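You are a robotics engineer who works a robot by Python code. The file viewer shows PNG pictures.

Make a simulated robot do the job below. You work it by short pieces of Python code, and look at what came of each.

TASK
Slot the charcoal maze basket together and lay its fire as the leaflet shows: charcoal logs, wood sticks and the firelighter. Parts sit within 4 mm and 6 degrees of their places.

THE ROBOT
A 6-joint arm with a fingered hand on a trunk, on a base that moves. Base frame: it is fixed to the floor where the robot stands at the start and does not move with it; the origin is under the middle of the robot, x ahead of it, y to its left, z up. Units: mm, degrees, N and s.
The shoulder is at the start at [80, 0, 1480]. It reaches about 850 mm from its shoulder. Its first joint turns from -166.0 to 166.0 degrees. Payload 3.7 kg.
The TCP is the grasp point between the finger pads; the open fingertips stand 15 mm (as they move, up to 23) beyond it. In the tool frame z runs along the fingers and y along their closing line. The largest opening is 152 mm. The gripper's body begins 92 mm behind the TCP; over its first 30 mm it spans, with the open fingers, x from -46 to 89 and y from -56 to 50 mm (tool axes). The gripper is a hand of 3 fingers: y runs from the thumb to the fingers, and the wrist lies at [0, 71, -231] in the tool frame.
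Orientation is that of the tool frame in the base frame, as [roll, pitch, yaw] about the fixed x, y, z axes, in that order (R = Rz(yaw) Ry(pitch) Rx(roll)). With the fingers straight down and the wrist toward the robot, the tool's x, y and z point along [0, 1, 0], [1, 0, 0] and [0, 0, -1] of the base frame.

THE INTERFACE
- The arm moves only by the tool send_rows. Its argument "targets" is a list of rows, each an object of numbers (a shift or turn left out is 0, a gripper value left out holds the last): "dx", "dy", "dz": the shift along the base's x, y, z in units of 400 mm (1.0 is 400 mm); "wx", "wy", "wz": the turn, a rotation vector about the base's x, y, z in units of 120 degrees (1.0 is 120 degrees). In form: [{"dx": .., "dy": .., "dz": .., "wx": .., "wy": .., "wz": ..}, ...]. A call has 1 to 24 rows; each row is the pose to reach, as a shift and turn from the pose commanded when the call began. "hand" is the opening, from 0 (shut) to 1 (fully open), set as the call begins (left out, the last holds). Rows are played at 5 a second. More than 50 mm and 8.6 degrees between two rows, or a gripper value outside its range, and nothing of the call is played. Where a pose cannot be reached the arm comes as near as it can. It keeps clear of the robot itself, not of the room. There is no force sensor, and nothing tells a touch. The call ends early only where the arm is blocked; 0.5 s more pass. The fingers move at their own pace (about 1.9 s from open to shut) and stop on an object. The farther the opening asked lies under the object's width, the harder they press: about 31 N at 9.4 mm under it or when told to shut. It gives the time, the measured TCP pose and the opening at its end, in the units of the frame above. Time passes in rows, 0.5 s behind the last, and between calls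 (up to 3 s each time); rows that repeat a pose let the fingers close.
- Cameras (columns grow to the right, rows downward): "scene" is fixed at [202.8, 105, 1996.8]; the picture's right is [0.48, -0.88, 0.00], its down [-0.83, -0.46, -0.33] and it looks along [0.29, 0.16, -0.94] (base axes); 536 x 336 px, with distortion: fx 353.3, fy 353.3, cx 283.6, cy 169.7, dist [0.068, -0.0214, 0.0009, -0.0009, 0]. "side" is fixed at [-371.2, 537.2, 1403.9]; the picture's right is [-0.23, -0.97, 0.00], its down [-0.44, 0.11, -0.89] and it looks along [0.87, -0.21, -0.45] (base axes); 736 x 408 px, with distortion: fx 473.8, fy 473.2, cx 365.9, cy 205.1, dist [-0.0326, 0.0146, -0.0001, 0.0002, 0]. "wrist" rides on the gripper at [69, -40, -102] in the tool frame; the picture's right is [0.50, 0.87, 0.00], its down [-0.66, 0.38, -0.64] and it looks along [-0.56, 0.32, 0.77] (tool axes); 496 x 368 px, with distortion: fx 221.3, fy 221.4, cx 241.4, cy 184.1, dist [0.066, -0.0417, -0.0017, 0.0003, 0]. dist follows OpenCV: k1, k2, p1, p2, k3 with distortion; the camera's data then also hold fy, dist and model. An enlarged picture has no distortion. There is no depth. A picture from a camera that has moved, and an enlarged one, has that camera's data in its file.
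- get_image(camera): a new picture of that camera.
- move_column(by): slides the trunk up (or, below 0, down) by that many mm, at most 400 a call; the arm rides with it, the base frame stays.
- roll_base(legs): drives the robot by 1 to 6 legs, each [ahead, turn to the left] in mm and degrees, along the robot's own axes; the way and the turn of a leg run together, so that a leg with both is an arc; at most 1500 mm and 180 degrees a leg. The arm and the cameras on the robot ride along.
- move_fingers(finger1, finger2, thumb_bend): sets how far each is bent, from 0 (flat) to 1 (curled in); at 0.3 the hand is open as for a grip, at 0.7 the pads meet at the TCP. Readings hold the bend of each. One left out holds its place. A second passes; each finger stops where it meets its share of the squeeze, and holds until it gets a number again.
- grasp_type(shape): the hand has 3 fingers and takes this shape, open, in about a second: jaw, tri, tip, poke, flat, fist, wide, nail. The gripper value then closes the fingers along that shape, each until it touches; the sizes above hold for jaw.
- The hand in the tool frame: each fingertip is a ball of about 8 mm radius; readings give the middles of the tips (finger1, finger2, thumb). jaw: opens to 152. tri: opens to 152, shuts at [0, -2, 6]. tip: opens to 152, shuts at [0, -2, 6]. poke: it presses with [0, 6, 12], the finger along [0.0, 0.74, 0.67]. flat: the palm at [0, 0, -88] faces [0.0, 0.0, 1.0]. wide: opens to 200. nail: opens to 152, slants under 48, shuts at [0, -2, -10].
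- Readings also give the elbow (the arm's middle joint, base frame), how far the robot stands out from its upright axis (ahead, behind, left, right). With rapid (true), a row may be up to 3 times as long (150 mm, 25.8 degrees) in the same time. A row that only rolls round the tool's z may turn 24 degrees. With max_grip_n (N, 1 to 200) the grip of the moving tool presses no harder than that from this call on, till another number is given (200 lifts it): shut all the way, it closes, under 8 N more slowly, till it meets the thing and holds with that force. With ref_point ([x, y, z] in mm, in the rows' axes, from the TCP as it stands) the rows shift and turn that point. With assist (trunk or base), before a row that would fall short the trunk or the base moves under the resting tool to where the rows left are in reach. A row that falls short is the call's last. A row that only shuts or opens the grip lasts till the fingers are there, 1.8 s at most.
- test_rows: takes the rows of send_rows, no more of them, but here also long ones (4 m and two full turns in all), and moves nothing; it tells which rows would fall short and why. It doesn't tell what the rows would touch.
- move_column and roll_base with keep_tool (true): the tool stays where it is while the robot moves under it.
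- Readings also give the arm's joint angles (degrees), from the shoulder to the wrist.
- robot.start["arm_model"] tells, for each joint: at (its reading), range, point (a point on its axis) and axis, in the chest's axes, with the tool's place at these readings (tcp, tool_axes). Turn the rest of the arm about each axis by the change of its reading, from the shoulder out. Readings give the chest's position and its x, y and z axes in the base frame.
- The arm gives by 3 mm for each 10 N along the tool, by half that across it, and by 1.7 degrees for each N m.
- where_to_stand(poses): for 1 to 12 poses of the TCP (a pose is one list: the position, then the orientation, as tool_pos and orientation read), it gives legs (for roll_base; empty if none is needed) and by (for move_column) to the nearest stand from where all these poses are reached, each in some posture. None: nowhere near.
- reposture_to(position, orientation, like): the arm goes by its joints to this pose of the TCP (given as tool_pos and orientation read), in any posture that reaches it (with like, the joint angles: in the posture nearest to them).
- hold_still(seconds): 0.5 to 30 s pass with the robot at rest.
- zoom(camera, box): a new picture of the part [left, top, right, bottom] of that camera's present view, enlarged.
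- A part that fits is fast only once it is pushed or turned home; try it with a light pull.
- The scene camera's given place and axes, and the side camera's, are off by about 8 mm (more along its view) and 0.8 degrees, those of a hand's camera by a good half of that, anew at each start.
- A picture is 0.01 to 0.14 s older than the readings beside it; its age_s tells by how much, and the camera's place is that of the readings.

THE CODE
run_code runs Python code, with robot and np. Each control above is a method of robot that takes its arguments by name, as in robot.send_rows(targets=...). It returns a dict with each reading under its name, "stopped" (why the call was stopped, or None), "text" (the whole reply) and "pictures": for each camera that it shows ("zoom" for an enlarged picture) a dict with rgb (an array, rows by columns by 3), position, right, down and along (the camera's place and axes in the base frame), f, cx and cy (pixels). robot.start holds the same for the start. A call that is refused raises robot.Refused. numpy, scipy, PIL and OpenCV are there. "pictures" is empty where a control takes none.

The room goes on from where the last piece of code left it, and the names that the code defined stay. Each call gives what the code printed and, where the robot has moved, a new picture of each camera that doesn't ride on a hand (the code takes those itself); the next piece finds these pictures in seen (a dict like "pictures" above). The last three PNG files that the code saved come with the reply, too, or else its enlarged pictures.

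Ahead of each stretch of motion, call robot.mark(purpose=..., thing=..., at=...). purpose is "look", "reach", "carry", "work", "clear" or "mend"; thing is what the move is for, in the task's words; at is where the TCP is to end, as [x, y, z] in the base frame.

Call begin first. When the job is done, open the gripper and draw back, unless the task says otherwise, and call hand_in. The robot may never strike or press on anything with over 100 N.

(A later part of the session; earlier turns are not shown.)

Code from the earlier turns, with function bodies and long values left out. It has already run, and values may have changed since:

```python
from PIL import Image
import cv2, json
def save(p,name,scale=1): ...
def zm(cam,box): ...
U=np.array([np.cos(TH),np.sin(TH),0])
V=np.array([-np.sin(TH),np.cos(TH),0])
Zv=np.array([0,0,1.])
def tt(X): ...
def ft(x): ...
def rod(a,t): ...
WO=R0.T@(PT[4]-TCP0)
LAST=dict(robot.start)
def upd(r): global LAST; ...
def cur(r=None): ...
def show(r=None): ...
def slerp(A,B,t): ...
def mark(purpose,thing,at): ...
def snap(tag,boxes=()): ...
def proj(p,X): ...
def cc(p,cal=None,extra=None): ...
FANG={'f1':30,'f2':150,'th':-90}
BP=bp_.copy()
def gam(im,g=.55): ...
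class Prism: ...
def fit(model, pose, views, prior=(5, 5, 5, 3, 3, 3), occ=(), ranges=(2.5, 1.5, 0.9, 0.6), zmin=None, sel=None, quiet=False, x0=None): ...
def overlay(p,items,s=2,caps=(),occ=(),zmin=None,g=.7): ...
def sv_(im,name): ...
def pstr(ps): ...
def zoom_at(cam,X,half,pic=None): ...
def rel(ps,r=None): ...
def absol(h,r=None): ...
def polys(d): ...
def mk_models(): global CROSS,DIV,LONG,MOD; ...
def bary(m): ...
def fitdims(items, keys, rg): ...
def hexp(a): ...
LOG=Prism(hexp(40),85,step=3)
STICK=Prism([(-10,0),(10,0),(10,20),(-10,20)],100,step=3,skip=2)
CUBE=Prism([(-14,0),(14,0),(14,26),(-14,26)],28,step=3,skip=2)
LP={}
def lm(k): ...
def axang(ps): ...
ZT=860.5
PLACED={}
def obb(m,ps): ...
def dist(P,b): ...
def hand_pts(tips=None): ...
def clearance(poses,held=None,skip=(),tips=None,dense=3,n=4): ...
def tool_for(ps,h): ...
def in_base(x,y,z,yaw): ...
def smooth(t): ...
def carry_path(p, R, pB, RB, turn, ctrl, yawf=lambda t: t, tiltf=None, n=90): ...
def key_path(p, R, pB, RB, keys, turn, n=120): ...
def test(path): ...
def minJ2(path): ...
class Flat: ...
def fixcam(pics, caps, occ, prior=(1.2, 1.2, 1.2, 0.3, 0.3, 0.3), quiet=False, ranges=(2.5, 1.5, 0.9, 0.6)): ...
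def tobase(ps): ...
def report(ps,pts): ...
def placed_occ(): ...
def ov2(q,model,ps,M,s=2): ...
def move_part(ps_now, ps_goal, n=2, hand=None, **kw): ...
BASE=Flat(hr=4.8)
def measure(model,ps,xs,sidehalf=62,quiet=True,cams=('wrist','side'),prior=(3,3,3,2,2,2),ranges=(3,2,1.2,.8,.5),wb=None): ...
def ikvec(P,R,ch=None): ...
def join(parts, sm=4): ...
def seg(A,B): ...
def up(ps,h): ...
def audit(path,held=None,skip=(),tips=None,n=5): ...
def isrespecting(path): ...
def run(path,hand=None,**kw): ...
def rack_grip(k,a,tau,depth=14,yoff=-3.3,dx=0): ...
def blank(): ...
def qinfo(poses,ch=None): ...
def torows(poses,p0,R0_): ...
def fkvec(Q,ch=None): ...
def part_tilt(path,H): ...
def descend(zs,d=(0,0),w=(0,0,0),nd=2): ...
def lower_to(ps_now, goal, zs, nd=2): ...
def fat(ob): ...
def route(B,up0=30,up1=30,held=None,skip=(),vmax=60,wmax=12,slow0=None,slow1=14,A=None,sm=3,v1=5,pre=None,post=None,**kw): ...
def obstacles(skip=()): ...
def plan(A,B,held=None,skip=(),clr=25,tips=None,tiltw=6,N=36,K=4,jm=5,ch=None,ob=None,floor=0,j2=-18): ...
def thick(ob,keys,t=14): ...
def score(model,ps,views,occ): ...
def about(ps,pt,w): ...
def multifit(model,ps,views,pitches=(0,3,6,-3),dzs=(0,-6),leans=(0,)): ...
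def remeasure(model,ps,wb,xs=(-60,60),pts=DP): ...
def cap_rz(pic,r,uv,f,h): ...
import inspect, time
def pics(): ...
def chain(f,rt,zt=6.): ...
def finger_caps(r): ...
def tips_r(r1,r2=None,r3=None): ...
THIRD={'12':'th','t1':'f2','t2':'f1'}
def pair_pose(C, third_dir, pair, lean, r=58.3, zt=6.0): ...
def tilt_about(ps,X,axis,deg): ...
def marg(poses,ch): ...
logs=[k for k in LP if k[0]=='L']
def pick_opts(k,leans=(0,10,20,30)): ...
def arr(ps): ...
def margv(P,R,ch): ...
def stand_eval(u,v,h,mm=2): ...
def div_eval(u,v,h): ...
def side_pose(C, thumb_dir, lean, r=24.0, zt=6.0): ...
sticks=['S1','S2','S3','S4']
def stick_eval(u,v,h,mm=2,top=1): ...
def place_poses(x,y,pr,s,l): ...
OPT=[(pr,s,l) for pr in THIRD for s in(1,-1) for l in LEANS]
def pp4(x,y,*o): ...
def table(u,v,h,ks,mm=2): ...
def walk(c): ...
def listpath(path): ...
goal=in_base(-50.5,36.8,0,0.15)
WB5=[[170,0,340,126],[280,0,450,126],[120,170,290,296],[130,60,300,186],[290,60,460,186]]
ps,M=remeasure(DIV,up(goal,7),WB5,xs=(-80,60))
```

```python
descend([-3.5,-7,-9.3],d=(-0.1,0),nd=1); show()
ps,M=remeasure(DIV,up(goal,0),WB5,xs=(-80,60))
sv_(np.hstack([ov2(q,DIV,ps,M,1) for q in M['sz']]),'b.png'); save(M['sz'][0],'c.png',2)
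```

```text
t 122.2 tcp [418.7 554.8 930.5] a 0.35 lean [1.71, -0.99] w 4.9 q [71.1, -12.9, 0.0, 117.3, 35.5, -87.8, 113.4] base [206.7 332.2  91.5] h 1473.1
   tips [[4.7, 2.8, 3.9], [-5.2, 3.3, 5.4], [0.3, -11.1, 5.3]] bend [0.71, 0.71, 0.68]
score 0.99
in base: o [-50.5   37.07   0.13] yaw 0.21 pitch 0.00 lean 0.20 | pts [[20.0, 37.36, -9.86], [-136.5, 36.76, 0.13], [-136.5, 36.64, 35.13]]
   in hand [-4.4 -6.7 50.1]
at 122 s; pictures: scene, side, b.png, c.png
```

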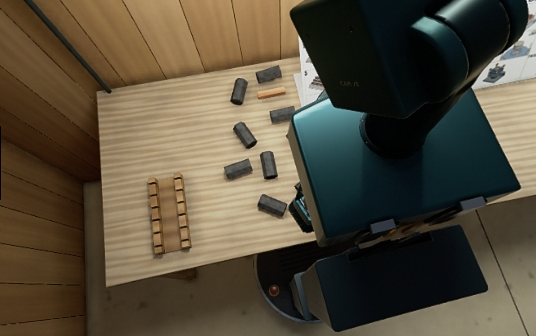

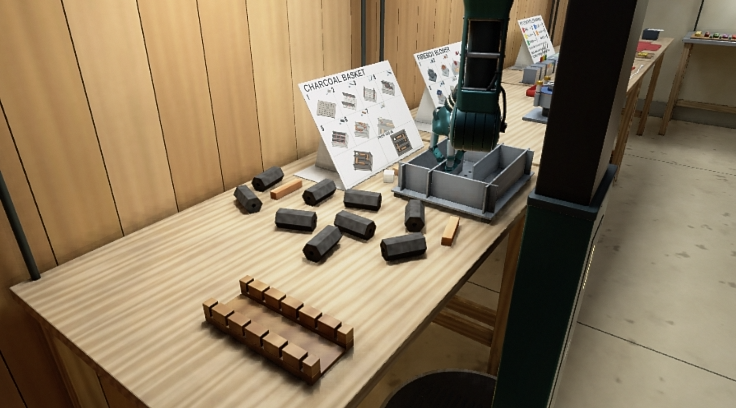

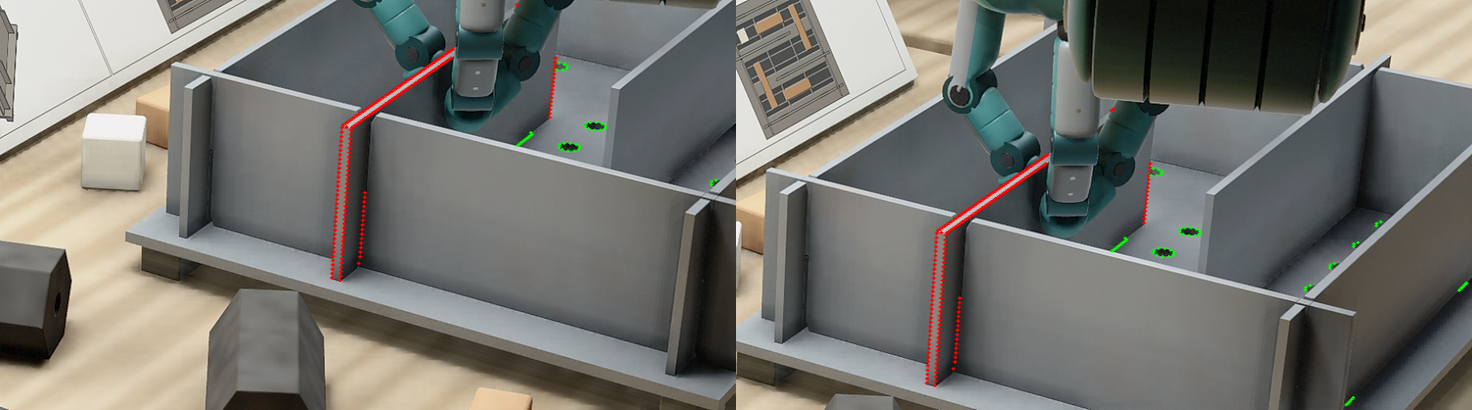

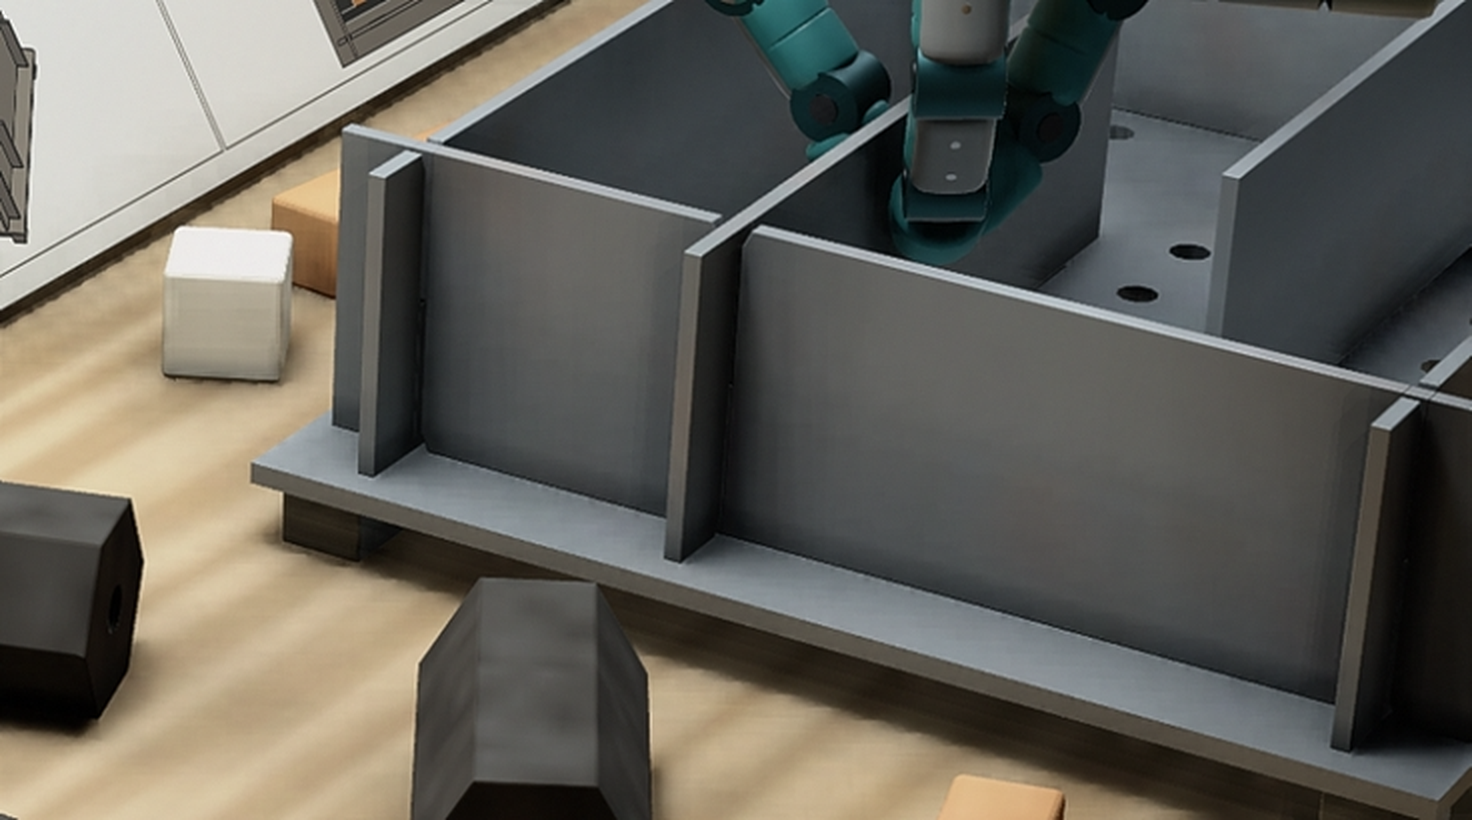

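```python
PLACED['drear']=(DIV,ps)
p,R=cur(); mark('clear','rear divider',p+Zv*48)
rows=[dict(dz=float(z/400)) for z in(0,10,28,42,48)]
upd(robot.send_rows(targets=rows,hand=28/152)); show()
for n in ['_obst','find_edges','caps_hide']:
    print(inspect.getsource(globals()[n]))
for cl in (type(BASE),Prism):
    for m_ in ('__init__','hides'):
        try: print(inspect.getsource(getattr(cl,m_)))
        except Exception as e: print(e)
print(BASE.t,LOG.t,LOG.poly,len(LOG.P),STICK.poly,STICK.t,CUBE.poly,CUBE.t)
for k,(m,ps_) in PLACED.items(): print(k,end=' '); report(ps_,[])
blank()
```

```text
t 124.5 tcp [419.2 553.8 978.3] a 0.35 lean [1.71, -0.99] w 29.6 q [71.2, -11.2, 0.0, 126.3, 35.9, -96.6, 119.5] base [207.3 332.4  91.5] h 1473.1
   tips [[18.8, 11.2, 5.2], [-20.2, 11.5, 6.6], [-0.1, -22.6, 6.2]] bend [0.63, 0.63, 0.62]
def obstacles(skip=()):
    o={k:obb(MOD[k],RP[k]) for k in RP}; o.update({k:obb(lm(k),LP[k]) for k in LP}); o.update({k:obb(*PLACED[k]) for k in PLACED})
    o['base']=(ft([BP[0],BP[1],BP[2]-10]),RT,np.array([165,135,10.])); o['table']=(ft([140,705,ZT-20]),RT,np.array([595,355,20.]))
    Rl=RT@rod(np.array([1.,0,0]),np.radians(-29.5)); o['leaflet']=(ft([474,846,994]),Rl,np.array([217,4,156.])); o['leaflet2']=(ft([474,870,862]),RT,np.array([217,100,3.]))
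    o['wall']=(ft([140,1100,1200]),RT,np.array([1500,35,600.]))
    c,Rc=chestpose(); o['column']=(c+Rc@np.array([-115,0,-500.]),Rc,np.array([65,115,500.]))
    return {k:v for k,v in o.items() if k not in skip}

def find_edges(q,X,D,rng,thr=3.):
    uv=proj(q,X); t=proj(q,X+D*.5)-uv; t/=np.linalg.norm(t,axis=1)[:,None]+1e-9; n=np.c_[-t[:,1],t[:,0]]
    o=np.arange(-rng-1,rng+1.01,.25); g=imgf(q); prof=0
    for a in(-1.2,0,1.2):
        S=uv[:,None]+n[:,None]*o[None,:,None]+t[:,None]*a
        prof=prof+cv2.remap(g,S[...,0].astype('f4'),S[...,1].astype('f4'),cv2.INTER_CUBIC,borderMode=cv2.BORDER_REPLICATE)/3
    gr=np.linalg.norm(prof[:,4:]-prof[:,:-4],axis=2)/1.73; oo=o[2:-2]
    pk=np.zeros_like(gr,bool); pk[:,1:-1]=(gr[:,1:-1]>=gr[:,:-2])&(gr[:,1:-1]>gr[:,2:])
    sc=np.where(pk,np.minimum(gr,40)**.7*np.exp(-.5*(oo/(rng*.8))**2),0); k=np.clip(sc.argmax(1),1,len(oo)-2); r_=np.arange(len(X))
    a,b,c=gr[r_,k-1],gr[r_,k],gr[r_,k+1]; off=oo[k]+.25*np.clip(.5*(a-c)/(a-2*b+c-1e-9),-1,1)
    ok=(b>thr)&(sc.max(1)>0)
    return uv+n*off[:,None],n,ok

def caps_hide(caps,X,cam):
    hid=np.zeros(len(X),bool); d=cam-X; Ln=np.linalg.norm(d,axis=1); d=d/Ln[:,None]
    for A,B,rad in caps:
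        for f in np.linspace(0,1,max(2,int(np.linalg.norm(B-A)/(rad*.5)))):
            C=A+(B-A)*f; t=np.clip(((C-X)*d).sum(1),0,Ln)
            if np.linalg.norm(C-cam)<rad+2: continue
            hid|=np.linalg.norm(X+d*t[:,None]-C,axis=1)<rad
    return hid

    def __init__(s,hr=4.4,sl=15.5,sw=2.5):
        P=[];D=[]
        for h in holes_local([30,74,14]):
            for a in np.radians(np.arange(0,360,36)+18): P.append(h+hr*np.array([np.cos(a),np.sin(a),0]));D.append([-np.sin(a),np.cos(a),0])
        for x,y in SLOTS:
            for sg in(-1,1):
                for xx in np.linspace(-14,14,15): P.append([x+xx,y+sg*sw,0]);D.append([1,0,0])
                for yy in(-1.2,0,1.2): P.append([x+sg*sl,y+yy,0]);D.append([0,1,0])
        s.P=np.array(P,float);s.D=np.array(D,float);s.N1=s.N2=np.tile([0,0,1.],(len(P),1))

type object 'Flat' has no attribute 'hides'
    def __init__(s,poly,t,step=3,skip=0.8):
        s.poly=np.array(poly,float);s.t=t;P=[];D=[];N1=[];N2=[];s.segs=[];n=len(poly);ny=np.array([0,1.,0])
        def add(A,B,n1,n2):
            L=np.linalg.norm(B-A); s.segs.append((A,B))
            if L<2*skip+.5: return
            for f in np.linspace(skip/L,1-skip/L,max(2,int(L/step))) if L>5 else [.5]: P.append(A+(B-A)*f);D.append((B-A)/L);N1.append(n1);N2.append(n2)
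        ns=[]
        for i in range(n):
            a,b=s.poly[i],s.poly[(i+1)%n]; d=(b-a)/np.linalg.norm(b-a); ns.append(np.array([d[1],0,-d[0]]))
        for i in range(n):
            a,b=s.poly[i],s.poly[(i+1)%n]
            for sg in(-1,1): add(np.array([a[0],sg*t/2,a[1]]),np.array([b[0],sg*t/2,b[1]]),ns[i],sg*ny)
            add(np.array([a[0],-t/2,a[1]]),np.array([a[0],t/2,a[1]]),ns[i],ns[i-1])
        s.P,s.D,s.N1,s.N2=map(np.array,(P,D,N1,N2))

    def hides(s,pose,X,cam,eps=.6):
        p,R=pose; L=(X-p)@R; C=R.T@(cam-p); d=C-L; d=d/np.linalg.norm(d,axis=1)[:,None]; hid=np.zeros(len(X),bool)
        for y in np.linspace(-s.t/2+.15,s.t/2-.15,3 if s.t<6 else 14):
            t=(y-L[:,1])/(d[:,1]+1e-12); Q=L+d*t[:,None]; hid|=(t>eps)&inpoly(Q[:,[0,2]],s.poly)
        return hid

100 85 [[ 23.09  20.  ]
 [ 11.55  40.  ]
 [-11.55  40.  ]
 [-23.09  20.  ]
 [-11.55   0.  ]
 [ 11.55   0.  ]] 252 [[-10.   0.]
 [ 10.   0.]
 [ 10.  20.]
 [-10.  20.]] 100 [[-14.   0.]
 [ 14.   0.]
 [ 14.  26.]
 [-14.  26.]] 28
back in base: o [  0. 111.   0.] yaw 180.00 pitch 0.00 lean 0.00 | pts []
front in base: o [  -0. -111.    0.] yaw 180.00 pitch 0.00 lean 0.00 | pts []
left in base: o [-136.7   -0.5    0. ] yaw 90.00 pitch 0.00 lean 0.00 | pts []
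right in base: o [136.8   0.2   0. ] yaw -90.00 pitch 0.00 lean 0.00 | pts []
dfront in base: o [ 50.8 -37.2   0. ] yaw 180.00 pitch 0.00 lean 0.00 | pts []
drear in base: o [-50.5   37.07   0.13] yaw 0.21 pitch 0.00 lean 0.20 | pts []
at 125 s; pictures: scene, side, a.png
```

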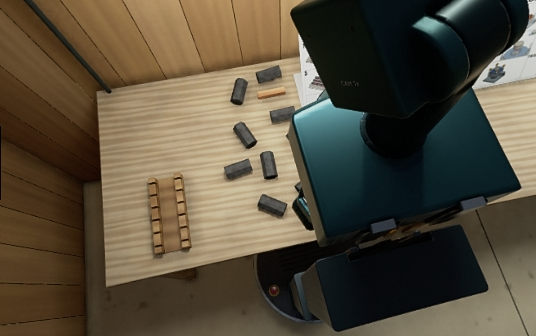

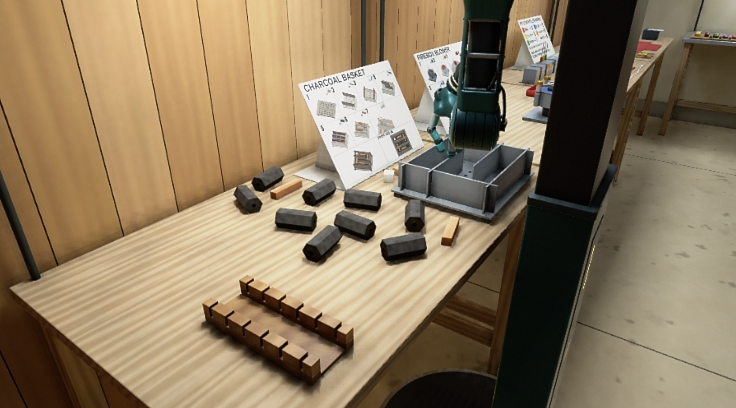

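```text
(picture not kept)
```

```python
class Comp:
    def __init__(s):
        ref=in_base(0,0,0,0); P=[BASE.P];D=[BASE.D];N1=[BASE.N1];N2=[BASE.N2]; s.items=[]
        for k,(m,ps) in PLACED.items():
            b=tobase(ps); s.items.append((m,b)); X=b[0]+m.P@b[1].T; keep=(m.P[:,2]>69.5)&(np.abs(m.D[:,0])>.9)&(np.minimum(np.abs(np.abs(X[:,0])-136.5),np.where(np.abs(X[:,0])>130,np.abs(np.abs(X[:,1])-111),99))>5)|((m.P[:,2]>69.5)&(np.abs(m.D[:,0])>.9)&(k in('left','right'))&(np.abs(np.abs(X[:,1])-111)>6)&(np.abs(np.abs(X[:,1])-37)>6))
            keep|=(np.abs(m.D[:,2])>.95)&(np.abs(m.P[:,0])>m.poly[:,0].max()-1)&(m.P[:,2]>2)
            P.append(X[keep]);D.append(m.D[keep]@b[1].T);N1.append(m.N1[keep]@b[1].T);N2.append(m.N2[keep]@b[1].T)
        s.P,s.D,s.N1,s.N2=map(np.vstack,(P,D,N1,N2)); s.t=4
    def hides(s,pose,X,cam,eps=1.):
        h=np.zeros(len(X),bool)
        for m,b in s.items: h|=m.hides((pose[0]+pose[1]@b[0],pose[1]@b[1]),X,cam,eps)
        return h
BASK=Comp(); print(len(BASK.P))
INB=[]   # names of the parts already laid in the basket
def laid(skip=()): return [(lm(k),LP[k]) for k in INB if k not in skip]
def fixb(pics_,caps,occ=(),prior=(1.5,1.5,1.5,.3,.3,.3),quiet=True,ranges=(3,1.8,1,.6)):
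    ref=in_base(0,0,0,0); got=fit(BASK,ref,[(p,caps,.12) for p in pics_],prior=prior,occ=occ,ranges=ranges,quiet=quiet)
    dR=ref[1]@got[1].T; out=[]
    for p in pics_:
        q=dict(cc(p)); q['position']=ref[0]+dR@(q['position']-got[0])
        for k in('right','down','along'): q[k]=dR@q[k]
        out.append(q)
    return out,(dR,ref[0]-dR@got[0],ref[0]-got[0])
QUAD=[[0,0,260,193],[236,0,496,193],[0,150,260,343],[236,150,496,343]]
v=snap('bask',QUAD); caps=finger_caps(LAST); qs,corr=fixb(v['z'],caps,quiet=False); print(tt(corr[2]))
ims=[overlay(q,[(BASK,in_base(0,0,0,0))],s=1.4,caps=caps) for q in qs]; sv_(np.vstack([np.hstack(ims[:2]),np.hstack(ims[2:])]),'a.png')
for k in logs:
    others=[(lm(j),LP[j]) for j in LP if j!=k]
    vs=[(zoom_at(c,LP[k][0]+Zv*20,h_),caps,.25) for c,h_ in(('side',62),('scene',45))]
    if k in('LH','LI'): vs=vs[:1]
    g=fit(LOG,LP[k],vs,prior=(2,2,.05,.05,.05,2),occ=others,zmin=ZT+3,quiet=True); print(k,tt(g[0]-LP[k][0]).round(1),round(axang(g)-axang(LP[k]),1),score(LOG,g,vs,others))
```

```text
2916
fit d [-1.01 -1.   -0.73 -0.01 -0.14 -0.05] sd [0.03 0.02 0.03 0.02 0.03 0.02] n/mad [(271, 0.08), (396, 0.08), (167, 0.07), (231, 0.15)]
[1.01 1.   0.73]
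LA [ 0.1 -0.3 -0. ] -0.0 (np.float64(0.7605042016806722), 238)
LB [ 0.2 -0.1 -0. ] 0.0 (np.float64(0.7747252747252747), 182)
LC [-0.  -0.2  0. ] 0.0 (np.float64(0.7637362637362637), 182)
LD [ 0.2  0.1 -0. ] -0.0 (np.float64(0.8571428571428571), 189)
LE [-0.1 -0.   0. ] -0.0 (np.float64(0.6703296703296703), 273)
LF [ 0.1 -0.2  0. ] -0.0 (np.float64(0.8888888888888888), 189)
LG [ 0.1 -0.1  0. ] 0.1 (np.float64(0.7883597883597884), 189)
LH [ 0.2 -0.   0. ] 0.0 (np.float64(0.7755102040816326), 98)
LI [-0.  -0.1  0. ] -0.6 (np.float64(0.9159663865546218), 119)
at 125 s; pictures: a.png
```

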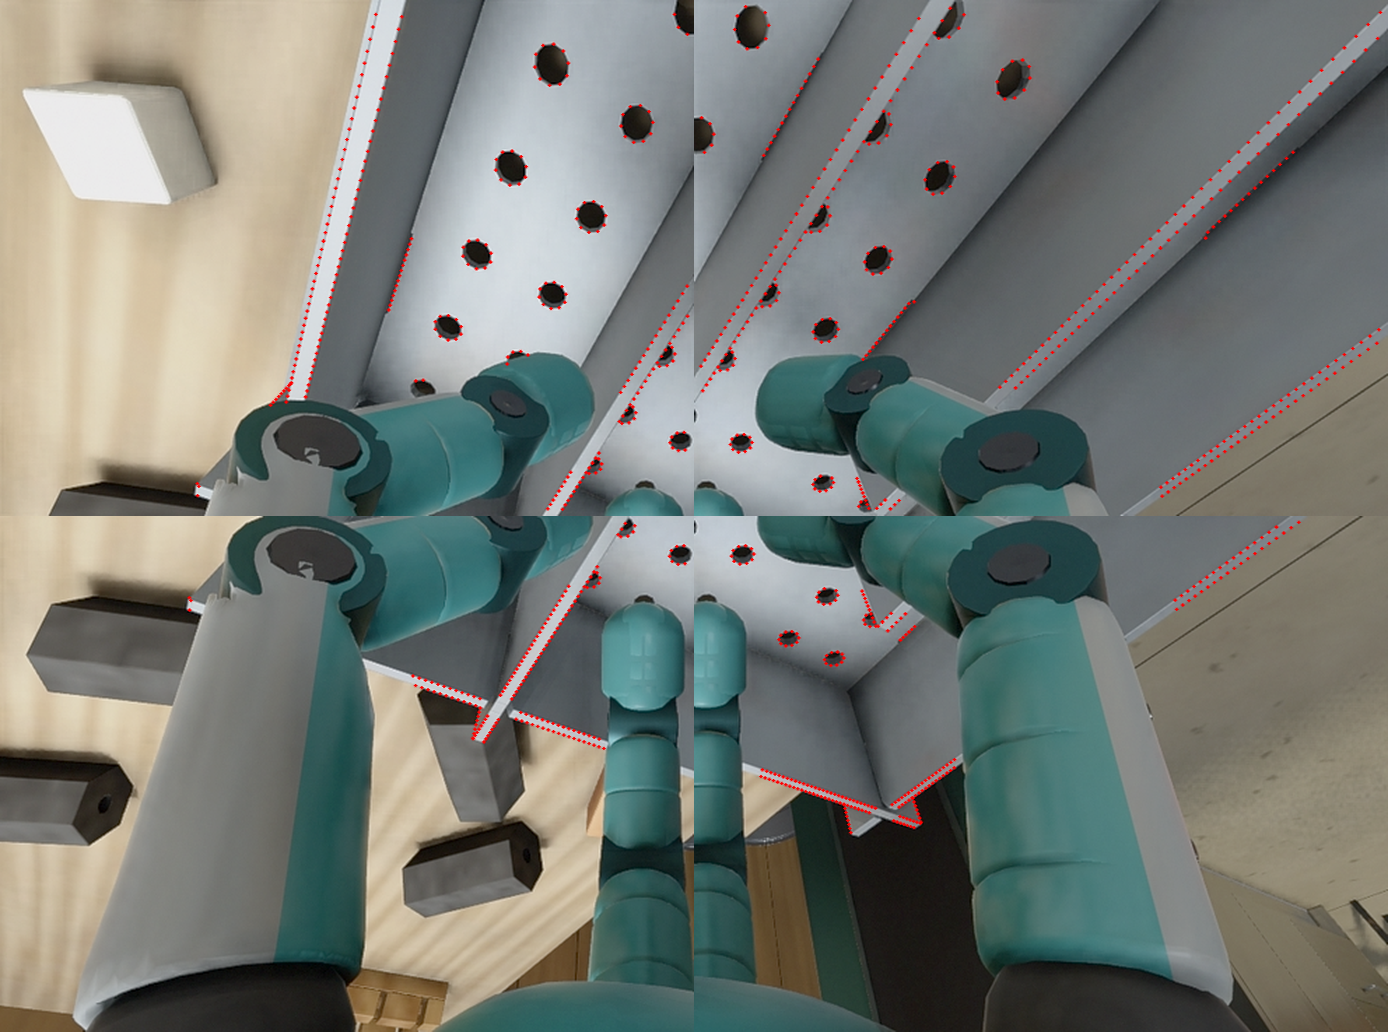

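```python
FI={'f1':0,'f2':1,'th':2}; PAIR={'12':(0,1),'t1':(2,0),'t2':(2,1)}
def hand_pts(tips=None):
    r=dict(LAST); r['tool_pos']=[0,0,0];r['orientation']=[0,0,0]
    if tips is not None: r['fingertips']=tips
    P=[];Rr=[]
    for j,(A,B,rad) in enumerate(finger_caps(r)[:9]):
        for f in np.linspace(0,1,6): P.append(A+(B-A)*f);Rr.append(9.7 if j%3<2 else 9.7-f*1.0)
    P+=[np.array([0,0,-125.]),np.array([69,-40,-112.]),np.array([0,30,-180.]),WO];Rr+=[52,24,50,50]
    return np.array(P),np.array(Rr)
def clear_at(poses,tips,skip=(),n=3,extra=None,dense=4):
    o=obstacles(skip); o.update(extra or {}); Pt,Rr=hand_pts(tips); best={}
    pp=[poses[0]]+[(a[0]*(1-t)+b[0]*t,slerp(a[1],b[1],t)) for a,b in zip(poses[:-1],poses[1:]) for t in np.linspace(0,1,dense+1)[1:]]
    for i,(p,R) in enumerate(pp):
        W=p+Pt@R.T
        for k,b in o.items():
            d=dist(W,b)-Rr; j=d.argmin()
            if d[j]<best.get(k,(1e9,))[0]: best[k]=(round(float(d[j]),1),k,['f1','f2','th','body'][min(3,j//18)],round(i/dense,1))
    return sorted(best.values())[:n]
def end_grip(k,pair,s,lean,zg,r=58.):
    return pair_pose(LP[k][0]+Zv*zg,axang(LP[k])+s*90,pair,lean,r)
def hrel(ps,T): return T[1].T@(ps[0]-T[0]),T[1].T@ps[1]
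def goal_for(H,pair,s,x,y,z=0):
    f=np.radians(FANG[THIRD[pair]]); e=np.array([np.cos(f),np.sin(f),0])
    return max([in_base(x,y,z,yw) for yw in(90,-90)],key=lambda g:s*(tool_for(g,H)[1]@e)@V)
def push_seq(T,tips,pair,s,sg,logc,tilt,dlean,xgoal,zt=31):
    # T: tool pose with open fingers beside the log whose bottom centre is logc; returns the tipped poses and the pushed pose
    W=[T[0]+T[1]@np.array(tips[i]) for i in PAIR[pair]]; i=int(np.argmin([sg*w@U for w in W])); X=W[i]; t=np.array(tips[PAIR[pair][i]])
    X1=X+V*((logc-X)@V)+Zv*(BP[2]+zt-X[2]); R1=rod(np.cross(sg*U,Zv),np.radians(tilt))@rod(U,np.radians(s*dlean))@T[1]
    seq=[]
    for f in(.2,.5,.8,1): R=slerp(T[1],R1,f); seq.append((X+(X1-X)*f-R@t,R))
    X2=X1+U*((in_base(xgoal-sg*(42.5+7.7),0,0,0)[0]-X1)@U)
    return seq,(X2-R1@t,R1)
def try_end(k,pair,sp,s,lean,x,y,zg=33,ch=None,off=32):
    G=end_grip(k,pair,sp,lean,zg); H=hrel(LP[k],G); sg=np.sign(x); g=goal_for(H,pair,s,x-sg*off,y); T=tool_for(g,H)
    print(k,pair,lean,(x,y),'pick',qinfo([G,up(G,60)],ch),clear_at([G,up(G,60)],tips_r(68),skip=[k],n=2))
    print('    set',qinfo([T,up(T,85)],ch),clear_at([T],tips_r(62),skip=[k,'base']))
    for tilt in(26,):
        for l2 in(0,8,15):
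            seq,E=push_seq(T,tips_r(62),pair,s,sg,g[0],tilt,l2-lean,x)
            print('    push',tilt,l2,qinfo(seq+[E,up(E,55)],ch),clear_at([T]+seq+[E],tips_r(62),skip=[k,'base']))
try_end('LF','12',1,1,20,89,-74); try_end('LD','12',1,1,20,-89,0); try_end('LA','12',1,1,24,-89,74,34); try_end('LB','t1',1,1,20,89,74)
```

```text
LF 12 20 (89, -74) pick m 16.4 J2 -14.3 J6  -98.6 J7   89.3 D 428 [(17.4, 'LE', 'th', 0.0), (22.0, 'table', 'f1', 0.0)]
    set m  1.9 J2   5.1 J6 -113.1 J7   86.4 D 481 [(4.7, 'front', 'f1', 0.0), (7.6, 'right', 'f1', 0.0), (14.1, 'drear', 'th', 0.0)]
    push 26 0 m 13.6 J2 -15.0 J6 -101.4 J7   85.3 D 457 [(-0.2, 'right', 'f1', 5.0), (4.2, 'drear', 'th', 4.0), (4.7, 'front', 'f1', 0.0)]
    push 26 8 m 12.7 J2 -14.0 J6 -102.3 J7   84.3 D 460 [(-0.3, 'right', 'f1', 5.0), (4.7, 'front', 'f1', 0.0), (7.4, 'drear', 'th', 4.0)]
    push 26 15 m 11.9 J2 -12.2 J6 -103.1 J7   83.5 D 464 [(-0.4, 'right', 'f1', 5.0), (4.7, 'front', 'f1', 0.0), (10.7, 'drear', 'th', 4.0)]
LD 12 20 (-89, 0) pick m  8.3 J2  14.8 J6 -106.7 J7   79.5 D 535 [(18.6, 'LF', 'f2', 0.0), (22.2, 'table', 'f1', 0.0)]
    set m 11.5 J2 -15.8 J6 -103.5 J7   92.7 D 407 [(4.9, 'dfront', 'f1', 0.0), (7.5, 'left', 'f2', 0.0), (13.8, 'back', 'th', 0.0)]
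    push 26 0 m  0.1 J2 -12.3 J6 -114.9 J7  101.1 D 457 [(-0.2, 'left', 'f2', 5.0), (4.1, 'back', 'th', 5.0), (4.9, 'dfront', 'f1', 0.0)]
    push 26 8 m  1.7 J2 -12.5 J6 -113.3 J7  100.1 D 456 [(-0.3, 'left', 'f2', 5.0), (4.9, 'dfront', 'f1', 0.0), (7.2, 'back', 'th', 4.0)]
    push 26 15 m  2.9 J2 -12.6 J6 -112.1 J7   99.2 D 458 [(-0.4, 'left', 'f2', 5.0), (4.9, 'dfront', 'f1', 0.0), (10.6, 'back', 'th', 5.0)]
LA 12 24 (-89, 74) pick m  3.3 J2  21.9 J6  -30.7 J7  159.4 D 568 [(-4.2, 'leaflet', 'body', 0.0), (-0.6, 'wall', 'th', 1.0)]
    set m 21.7 J2 -14.7 J6  -87.8 J7   99.0 D 417 [(1.7, 'drear', 'f1', 0.0), (7.4, 'left', 'f2', 0.0), (28.6, 'back', 'f1', 0.0)]
    push 26 0 m  9.9 J2 -10.7 J6 -105.1 J7  108.3 D 475 [(-0.2, 'left', 'f2', 5.0), (1.7, 'drear', 'f1', 0.0), (26.8, 'back', 'f1', 5.0)]
    push 26 8 m 13.0 J2 -11.1 J6 -102.0 J7  107.0 D 468 [(-0.3, 'left', 'f2', 5.0), (1.7, 'drear', 'f1', 0.0), (26.8, 'back', 'f1', 5.0)]
    push 26 15 m 15.5 J2 -11.4 J6  -99.5 J7  105.8 D 466 [(-0.4, 'left', 'f2', 5.0), (1.7, 'drear', 'f1', 0.0), (26.8, 'back', 'f1', 5.0)]
LB t1 20 (89, 74) pick m 41.3 J2  31.4 J6  -73.7 J7  -91.9 D 579 [(21.6, 'table', 'f1', 0.0), (29.0, 'LA', 'th', 0.0)]
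    set m 22.1 J2   1.3 J6  -92.9 J7 -110.9 D 439 [(4.6, 'drear', 'f1', 0.0), (8.4, 'right', 'th', 0.0), (28.6, 'back', 'th', 0.0)]
    push 26 0 m 31.3 J2  -1.3 J6  -83.7 J7 -105.8 D 473 [(-0.2, 'right', 'th', 5.0), (4.6, 'drear', 'f1', 0.0), (26.8, 'back', 'f1', 4.0)]
    push 26 8 m 37.2 J2  -5.6 J6  -77.3 J7 -106.4 D 450 [(-0.3, 'right', 'th', 5.0), (4.6, 'drear', 'f1', 0.0), (26.8, 'back', 'f1', 5.0)]
    push 26 15 m 32.8 J2  -9.8 J6  -73.1 J7 -107.0 D 434 [(-0.4, 'right', 'th', 5.0), (4.6, 'drear', 'f1', 0.0), (26.8, 'back', 'f1', 5.0)]
at 125 s; pictures: none, as the robot has not moved
```

```python
z1=zm('scene',[40,50,220,200]); z2=zm('side',[0,150,330,330]); z3=zm('side',[220,30,460,200])
def lines_on(q,segs,s=1.6):
    im=np.array(Image.fromarray(gam(q['rgb'],.7)).resize((int(q['rgb'].shape[1]*s),int(q['rgb'].shape[0]*s)),Image.LANCZOS)); qq=cc(q)
    for A,B,col in segs:
        X=np.array([ft(np.array(A)+(np.array(B)-np.array(A))*t) for t in np.linspace(0,1,60)]); uv=(proj(qq,X)+.5)*s-.5
        for u_ in uv: cv2.circle(im,tuple(np.round(u_).astype(int).tolist()),1,col,-1)
    return im
segs=[([-455,1060,ZT],[700,1060,ZT],(255,0,0)),([-900,1065,0],[-300,1065,0],(0,255,0)),([-900,1100,0],[-300,1100,0],(0,0,255))]
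sv_(lines_on(z1,segs,2),'a.png'); sv_(lines_on(z2,segs),'b.png'); sv_(lines_on(z3,segs),'c.png')
```

```text
at 125 s; pictures: a.png, b.png, c.png
```

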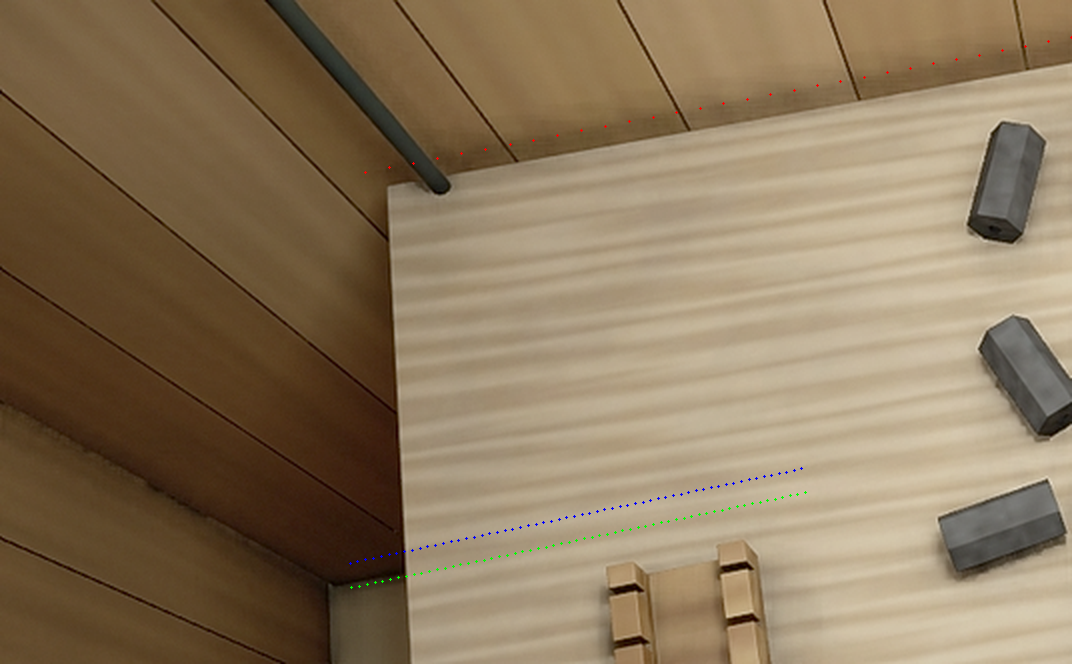

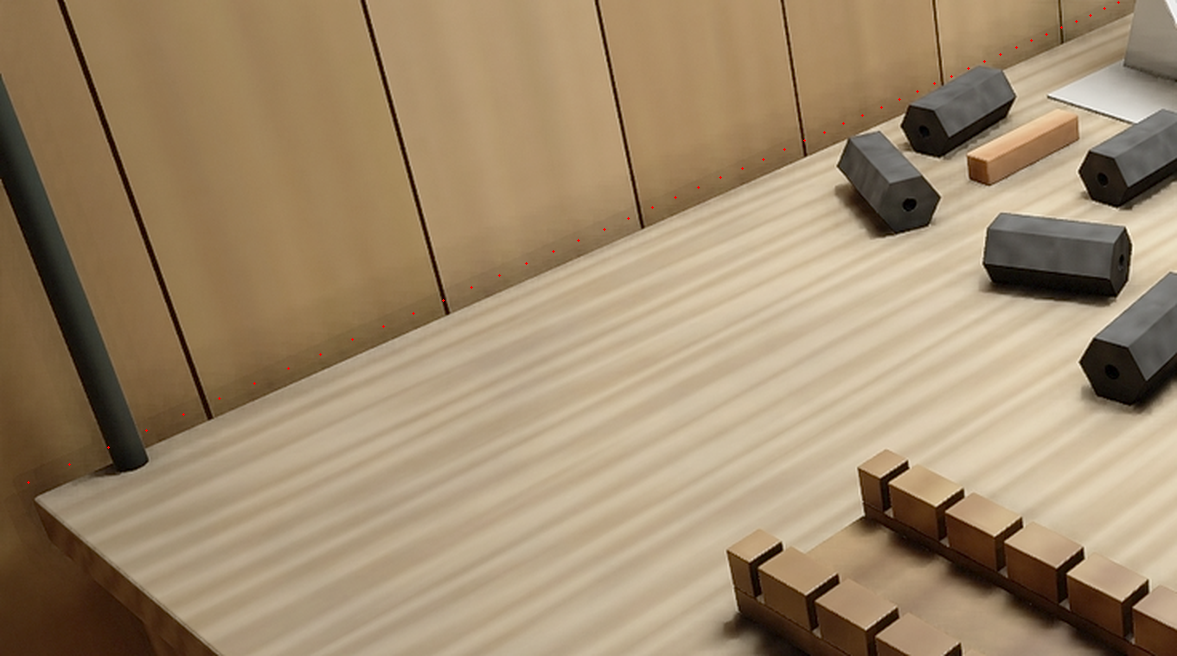

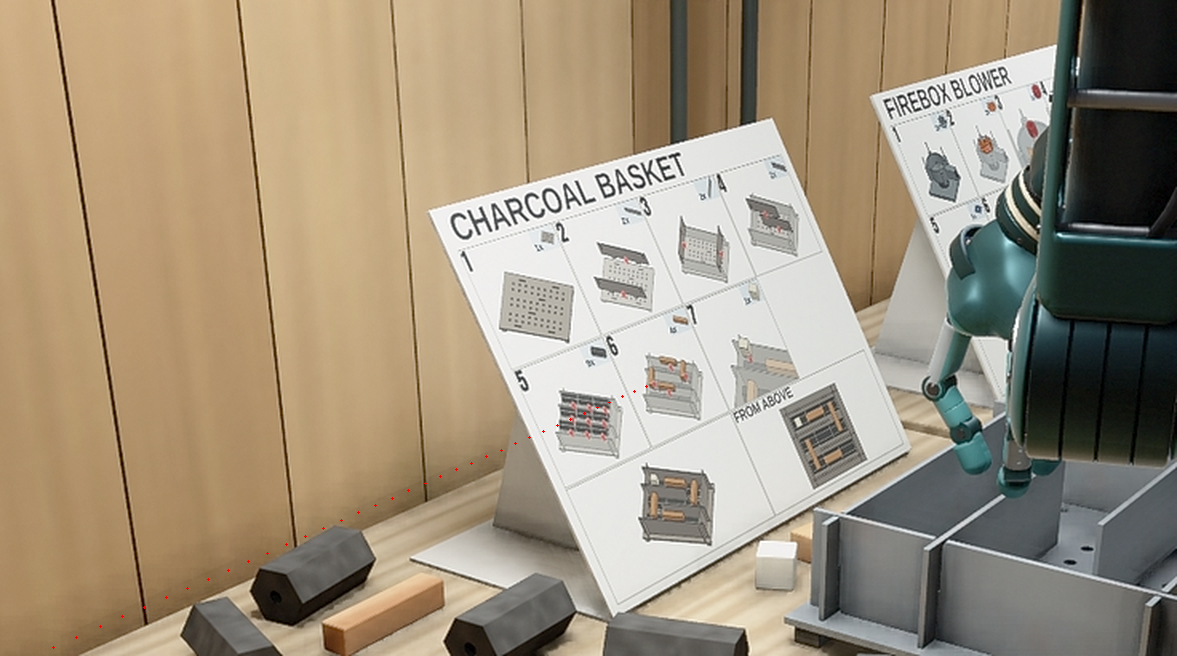

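```python
def end_grip(k,pair,s,lean,zg,r=58.,dyaw=0):
    return pair_pose(LP[k][0]+Zv*zg,axang(LP[k])+s*90+dyaw,pair,lean,r)
def push_seq(T,tips,pair,s,sg,logc,tilt,dlean,xgoal,zt=33,dyaw=0,back=0):
    W=[T[0]+T[1]@np.array(tips[i]) for i in PAIR[pair]]; i=int(np.argmin([sg*w@U for w in W])); X=W[i]; t=np.array(tips[PAIR[pair][i]])
    X1=X+V*((logc-X)@V)+Zv*(BP[2]+zt-X[2])-sg*U*back; R1=rod(Zv,np.radians(dyaw))@rod(np.cross(sg*U,Zv),np.radians(tilt))@rod(U,np.radians(s*dlean))@T[1]
    seq=[]
    for f in(.15,.42,.72,1): R=slerp(T[1],R1,f); seq.append((X+(X1-X)*f-R@t,R))
    X2=X1+U*((in_base(xgoal-sg*(42.5+7.7),0,0,0)[0]-X1)@U)
    return seq,(X2-R1@t,R1)
def best_push(T,tips,pair,s,sg,logc,x,lean,skip,ch=None,verbose=True,zt=33):
    out=[]
    for tilt in(28,30):
        for l2 in(5,12,19):
            for dy in(-16,-8,0,8,16):
                seq,E=push_seq(T,tips,pair,s,sg,logc,tilt,l2-lean,x,zt,dy); m=marg(seq+[E,up(E,50)],ch)[0].min()
                if m<1: continue
                c=clear_at(seq[1:]+[E],tips,skip=skip,dense=2)
                out.append((min(m,7)*.7+min(c[0][0],6)-abs(dy)*.05-abs(l2-lean)*.02-tilt*.05,tilt,l2,dy,round(m,1),c))
    out.sort(reverse=True)
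    if verbose: print('    push',out[0][1:] if out else None)
    return out[0][1:4] if out else None
def try_end(k,pair,sp,s,lean,x,y,zg=33,ch=None,off=30,dyaw=0):
    G=end_grip(k,pair,sp,lean,zg,dyaw=dyaw); H=hrel(LP[k],G); sg=np.sign(x); g=goal_for(H,pair,s,x-sg*off,y,0 if x else 13); T=tool_for(g,H)
    print(k,pair,lean,(x,y),'pick',qinfo([G,up(G,60)],ch),clear_at([G,up(G,60)],tips_r(66),skip=[k],n=2))
    print('    set',qinfo([T,up(T,85 if x else 72)],ch),clear_at([T],tips_r(62),skip=[k,'base']))
    if x: best_push(T,tips_r(62),pair,s,sg,g[0],x,lean,[k,'base'],ch)
try_end('LF','12',1,1,15,89,0); try_end('LD','12',1,1,15,-89,0)
for dy in(3,6):
    for l in(12,20): try_end('LC','12',1,1,l,-89,74,dyaw=dy)
try_end('LA','12',1,1,30,0,0,35); try_end('LB','t1',1,1,18,89,74)
```

```text
LF 12 15 (89, 0) pick m 18.3 J2 -14.4 J6  -96.7 J7   93.7 D 419 [(8.7, 'LE', 'th', 0.0), (22.7, 'table', 'f1', 0.0)]
    set m 12.3 J2   3.6 J6 -102.7 J7   96.5 D 468 [(5.9, 'right', 'f1', 0.0), (8.7, 'dfront', 'f1', 0.0), (11.4, 'back', 'th', 0.0)]
    push (28, 12, 8, np.float64(6.2), [(5.1, 'back', 'th', 3.0), (5.1, 'right', 'f1', 3.0), (6.3, 'dfront', 'f2', 3.0)])
LD 12 15 (-89, 0) pick m  9.2 J2  14.2 J6 -105.8 J7   82.5 D 525 [(19.7, 'LF', 'f2', 0.0), (22.9, 'table', 'f1', 0.0)]
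    set m 12.7 J2 -16.2 J6 -102.3 J7   97.0 D 397 [(5.9, 'left', 'f2', 0.0), (8.7, 'dfront', 'f1', 0.0), (11.4, 'back', 'th', 0.0)]
    push (30, 12, -8, np.float64(5.4), [(5.5, 'dfront', 'f1', 2.0), (5.8, 'back', 'th', 1.5), (8.6, 'left', 'f2', 3.0)])
LC 12 12 (-89, 74) pick m -5.6 J2   0.0 J6  -55.2 J7  177.0 D 465 [(-14.1, 'leaflet', 'body', 0.0), (21.7, 'leaflet2', 'f1', 0.0)]
    set m 20.2 J2 -11.9 J6  -91.5 J7  110.4 D 407 [(6.9, 'left', 'f2', 0.0), (8.1, 'drear', 'f2', 0.0), (25.9, 'back', 'f1', 0.0)]
    push (30, 12, 0, np.float64(9.8), [(8.4, 'left', 'f2', 3.0), (9.8, 'drear', 'f1', 2.0), (26.2, 'back', 'f1', 0.0)])
LC 12 20 (-89, 74) pick m -4.9 J2  -4.8 J6  -44.5 J7  175.7 D 458 [(1.0, 'leaflet', 'f1', 0.0), (21.2, 'leaflet2', 'f1', 0.0)]
    set m 21.4 J2 -13.4 J6  -90.3 J7  101.7 D 414 [(2.0, 'drear', 'f2', 0.0), (6.7, 'left', 'f2', 0.0), (25.8, 'back', 'f1', 0.0)]
    push (30, 12, 0, np.float64(8.5), [(8.7, 'drear', 'f1', 0.0), (9.1, 'left', 'f2', 3.0), (26.2, 'back', 'f1', 0.0)])
LC 12 12 (-89, 74) pick m -1.1 J2   0.1 J6  -55.4 J7  171.2 D 465 [(-14.0, 'leaflet', 'body', 0.0), (21.8, 'leaflet2', 'f1', 0.0)]
    set m 20.9 J2 -11.2 J6  -93.7 J7  108.2 D 409 [(5.2, 'drear', 'f2', 0.0), (7.8, 'left', 'f2', 0.0), (23.0, 'back', 'f1', 0.0)]
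    push (30, 12, 0, np.float64(9.4), [(8.2, 'left', 'f2', 3.0), (10.2, 'drear', 'f1', 2.0), (24.6, 'back', 'f1', 0.0)])
LC 12 20 (-89, 74) pick m  1.1 J2  -4.7 J6  -44.8 J7  167.5 D 459 [(0.0, 'leaflet', 'f1', 0.0), (21.2, 'leaflet2', 'f1', 0.0)]
    set m 22.0 J2 -12.4 J6  -93.0 J7  100.1 D 417 [(-1.0, 'drear', 'f2', 0.0), (8.0, 'left', 'f2', 0.0), (22.9, 'back', 'f1', 0.0)]
    push (28, 12, 0, np.float64(9.3), [(6.2, 'left', 'f2', 3.0), (7.4, 'drear', 'f2', 0.0), (24.5, 'back', 'f1', 0.0)])
LA 12 30 (0, 0) pick m  7.0 J2  18.2 J6  -23.9 J7  144.3 D 563 [(-6.1, 'leaflet', 'body', 1.0), (5.7, 'wall', 'th', 1.0)]
    set m 10.1 J2  -5.6 J6 -104.9 J7   90.3 D 447 [(4.2, 'dfront', 'f1', 0.0), (28.4, 'drear', 'f2', 0.0), (29.2, 'back', 'th', 0.0)]
LB t1 18 (89, 74) pick m 40.6 J2  32.7 J6  -74.4 J7  -91.0 D 583 [(22.0, 'table', 'f1', 0.0), (31.0, 'LA', 'th', 0.0)]
    set m 21.2 J2   2.3 J6  -93.8 J7 -110.6 D 443 [(6.2, 'drear', 'f1', 0.0), (6.6, 'right', 'th', 0.0), (28.7, 'back', 'th', 0.0)]
    push (30, 12, 0, np.float64(9.7), [(8.0, 'drear', 'f1', 0.0), (8.5, 'right', 'th', 3.0), (26.8, 'back', 'f1', 3.0)])
at 125 s; pictures: none, as the robot has not moved
```

```python
for h in(1473,):
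  for v in(170,200,230,260):
    for u in(200,230,260,290,320):
        e=stand_eval(u,v,h); s=''
        for k in('LE','LG','LH'):
            s+=k+' '
            for i in range(3):
                c=e[k][i].copy()
                for b,o in enumerate(OPT):
                    if (o[1]==1 and o[2]<15 and i<2) or (i<2 and o[2]>20): c[:,b]=999
                a,b=np.unravel_index(c.argmin(),c.shape); s+=('%s%s%2d/%3d '%(OPT[b][0],'+-'[OPT[b][1]<0],OPT[b][2],c.min()) if c.min()<150 else '    -     ')
        es=stick_eval(u,v,h); print(u,v,s,' | '.join(k+' '+' '.join(nm+'%d'%es[k,nm][0][0] for nm in 'frRL' if es[k,nm] and es[k,nm][0][0]<120) for k in sticks))
try_end('LI','t1',-1,1,10,-89,74); try_end('LI','t1',1,1,10,-89,74); try_end('LC','t1',1,1,28,0,74,35);try_end('LC','t1',1,1,25,-89,74,35)
```

```text
200 170 LE t2- 0/ 64     -     t1+30/ 71 LG     -         -         -     LH 12+20/  2 12+20/ 12 12+30/  1  S1 f28 r15 | S2  | S3  | S4 
230 170 LE     -         -         -     LG     -         -         -     LH 12+20/  4 12+20/ 15 12+30/  0  S1 f30 r18 | S2  | S3  | S4 
260 170 LE     -         -         -     LG     -         -     t1+ 0/ 74 LH t2-15/  7 12+20/ 19 12+30/  3  S1 f31 r14 | S2  | S3  | S4 R10
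290 170 LE     -         -         -     LG     -         -     t1+10/ 81 LH t2-10/  6 t2-20/ 22 12+30/  8  S1 f35 r20 | S2  | S3  | S4 r56 R6 L11
320 170 LE     -         -         -     LG     -     t1+15/ 79 t1+15/ 85 LH t2- 0/  4 t2-20/ 23 12+ 0/ 15  S1 f35 r20 L71 | S2  | S3  | S4 r57 R4 L15
200 200 LE t1+20/ 61 t1+20/ 74 t1+20/ 70 LG     -         -         -     LH 12+20/  4 12+20/ 13 12+30/  0  S1 f39 r13 | S2  | S3  | S4 
230 200 LE t2- 0/ 65     -     t1+25/ 72 LG     -         -         -     LH 12+20/  8 12+20/ 16 12+30/  1  S1 f33 r17 | S2  | S3  | S4 R11
260 200 LE t2- 0/ 63 t2- 0/ 87 t2- 0/ 77 LG     -         -     t1+ 0/ 67 LH t2-20/  9 12+20/ 21 12+30/  5  S1 f39 r26 | S2  | S3  | S4 R7 L10
290 200 LE     -         -         -     LG     -     t1+15/ 75 t1+10/ 76 LH t2-15/  8 t2-20/ 26 12+30/ 11  S1 f39 r28 | S2  | S3  | S4 R5 L15
320 200 LE     -         -         -     LG     -     t1+15/ 73 t1+15/ 80 LH t2-10/  6 t2-20/ 26 t2-25/ 19  S1 f49 r40 | S2  | S3  | S4 R3
200 230 LE     -         -     t1+25/ 75 LG     -         -         -     LH 12+20/  6 12+20/ 12 12+25/  2  S1 r19 | S2  | S3  | S4 
230 230 LE     -         -     t2-10/ 74 LG     -         -     t1+ 0/ 63 LH 12+20/ 11 12+20/ 17 12+20/ 10  S1 f48 r23 | S2  | S3  | S4 R8 L9
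260 230 LE     -         -     t1+25/ 75 LG     -         -     t1+ 0/ 60 LH t2-20/ 12 12+15/ 27 12+20/ 17  S1 f44 r31 | S2  | S3  | S4 R5 L15
290 230 LE     -         -         -     LG t1+15/ 88 t1+15/ 68 t1+10/ 69 LH t2-20/ 10 t2-20/ 30 t2-30/ 21  S1  | S2  | S3  | S4 R3 L20
320 230 LE     -         -         -     LG t1+20/ 95 t1+15/ 67 t1+15/ 75 LH t2-10/  8 t2-20/ 29 t2-30/ 21  S1  | S2  | S3  | S4 R1
200 260 LE     -         -         -     LG     -         -         -     LH 12+15/ 10 12+15/ 16 12+15/ 10  S1 r24 | S2  | S3  | S4 R10
230 260 LE     -         -         -     LG     -         -     t1+ 0/ 54 LH t1+15/ 16 t1+15/ 33 12+10/ 19  S1 r34 | S2  | S3  | S4 R6 L13
260 260 LE     -         -     t2-10/ 77 LG t1+15/ 82 t1+15/ 62 t1+ 0/ 51 LH t1+15/ 16 t1+15/ 35 12+10/ 26  S1 f50 r37 | S2  | S3  | S4 R3 L18
290 260 LE     -         -         -     LG t1+15/ 82 t1+15/ 60 t1+10/ 62 LH t2-20/ 13     -     t2-30/ 24  S1  | S2  | S3  | S4 R1 L24
320 260 LE     -         -         -     LG     -         -     t1+10/ 63 LH t2-20/ 11 t2-20/ 34 t2-30/ 24  S1  | S2  | S3  | S4 R0
LI t1 10 (-89, 74) pick m -31.2 J2   6.5 J6 -146.2 J7   12.7 D 475 [(23.5, 'table', 'f1', 0.0), (30.1, 'LC', 'f1', 0.0)]
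    set m  7.4 J2  -7.8 J6 -107.6 J7  -95.8 D 403 [(6.1, 'left', 'f1', 0.0), (12.7, 'drear', 'f1', 0.0), (28.8, 'back', 'f1', 0.0)]
    push None
LI t1 10 (-89, 74) pick m  5.3 J2 -15.4 J6  -75.8 J7 -166.7 D 394 [(1.4, 'LF', 'f2', 0.0), (23.5, 'table', 'f1', 0.0)]
    set m  7.4 J2  -7.8 J6 -107.6 J7  -95.8 D 403 [(6.1, 'left', 'f1', 0.0), (12.7, 'drear', 'f1', 0.0), (28.8, 'back', 'f1', 0.0)]
    push None
LC t1 28 (0, 74) pick m  6.7 J2   7.2 J6 -108.3 J7  -43.9 D 481 [(3.4, 'leaflet', 'th', 0.0), (22.5, 'leaflet2', 'th', 0.0)]
    set m 18.9 J2  -9.6 J6  -90.5 J7 -108.2 D 388 [(5.4, 'drear', 'f1', 0.0), (28.5, 'back', 'f1', 0.0), (35.0, 'dfront', 'body', 0.0)]
LC t1 25 (-89, 74) pick m  4.6 J2   9.4 J6 -110.4 J7  -45.8 D 488 [(3.5, 'leaflet', 'th', 0.0), (22.7, 'leaflet2', 'th', 0.0)]
    set m 12.5 J2 -16.2 J6  -95.2 J7  -96.6 D 375 [(1.8, 'drear', 'f1', 0.0), (5.5, 'left', 'f1', 0.0), (28.4, 'dfront', 'body', 0.0)]
    push None
at 125 s; pictures: none, as the robot has not moved
```

```python
WALLS=['back','front','left','right','dfront','drear']
def OBST(skip=()):
    o=thick(obstacles(skip),WALLS); c,R,h=o['leaflet']; o['leaflet']=(c,R,h+np.array([8,8,8.])); return o
def hw(r): return (2*r-16)/152
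def reach(G,r,up0=5,up1=45,pre=None,vmax=62,wmax=13,clr=22,slow0=None,slow1=16,go=True,**kw):
    path=route(G,up0=up0,up1=up1,pre=pre,vmax=vmax,wmax=wmax,slow0=slow0,slow1=slow1,tips=tips_r(r),ob=OBST(),clr=clr,**kw)
    ok=audit(path,tips=tips_r(r)); return path,ok
try_end('LI','12',1,1,0,-89,74,dyaw=-5)
G=end_grip('LF','12',1,16,33); path,ok=reach(G,69,up0=14); listpath(path)
```

```text
LI 12 0 (-89, 74) pick m -5.1 J2  -2.3 J6 -120.1 J7   76.9 D 446 [(-13.0, 'LF', 'th', 0.0), (24.3, 'table', 'f1', 0.0)]
    set m 20.7 J2  -8.9 J6  -91.9 J7  130.0 D 406 [(5.8, 'left', 'f2', 0.0), (14.5, 'drear', 'f1', 0.0), (24.0, 'back', 'f2', 0.0)]
    push (30, 5, 0, np.float64(12.5), [(9.1, 'left', 'f2', 3.0), (15.5, 'drear', 'f1', 0.0), (18.9, 'back', 'f2', 1.0)])
12 rows; margin/jump [13.8, 10.7] J2min -18.0 max lean 16 | every row is in reach
    [(9.4, 'hand', 'LF', 11), (11.1, 'hand', 'LE', 11), (18.1, 'hand', 'back', 0), (22.2, 'hand', 'table', 11), (24.2, 'hand', 'left', 4)]
[412. 558. 992.] 2 2 [ 71. -11. 129.  37. -99. 121.]
[385. 572. 994.] 9 1 [  66.  -13.  131.   39. -100.  119.]
[345. 591. 995.] 19 3 [  59.  -16.  133.   42. -101.  117.]
[299. 611. 995.] 31 5 [  50.  -18.  133.   44. -101.  115.]
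[254. 625. 992.] 43 7 [  41.  -18.  132.   47. -100.  113.]
[209. 634. 986.] 55 9 [  31.  -18.  130.   50. -100.  110.]
[161. 635. 976.] 67 11 [ 21. -18. 127.  52. -98. 107.]
[113. 632. 963.] 79 14 [ 10. -17. 122.  54. -96. 104.]
[ 78. 628. 952.] 87 16 [  2. -15. 117.  56. -95. 101.]
[ 72. 628. 934.] 89 16 [  1. -15. 113.  56. -93.  98.]
[ 72. 628. 919.] 89 16 [  1. -15. 109.  56. -91.  95.]
[ 72. 628. 907.] 89 16 [  1. -14. 107.  56. -90.  93.]
at 125 s; pictures: scene, side
```

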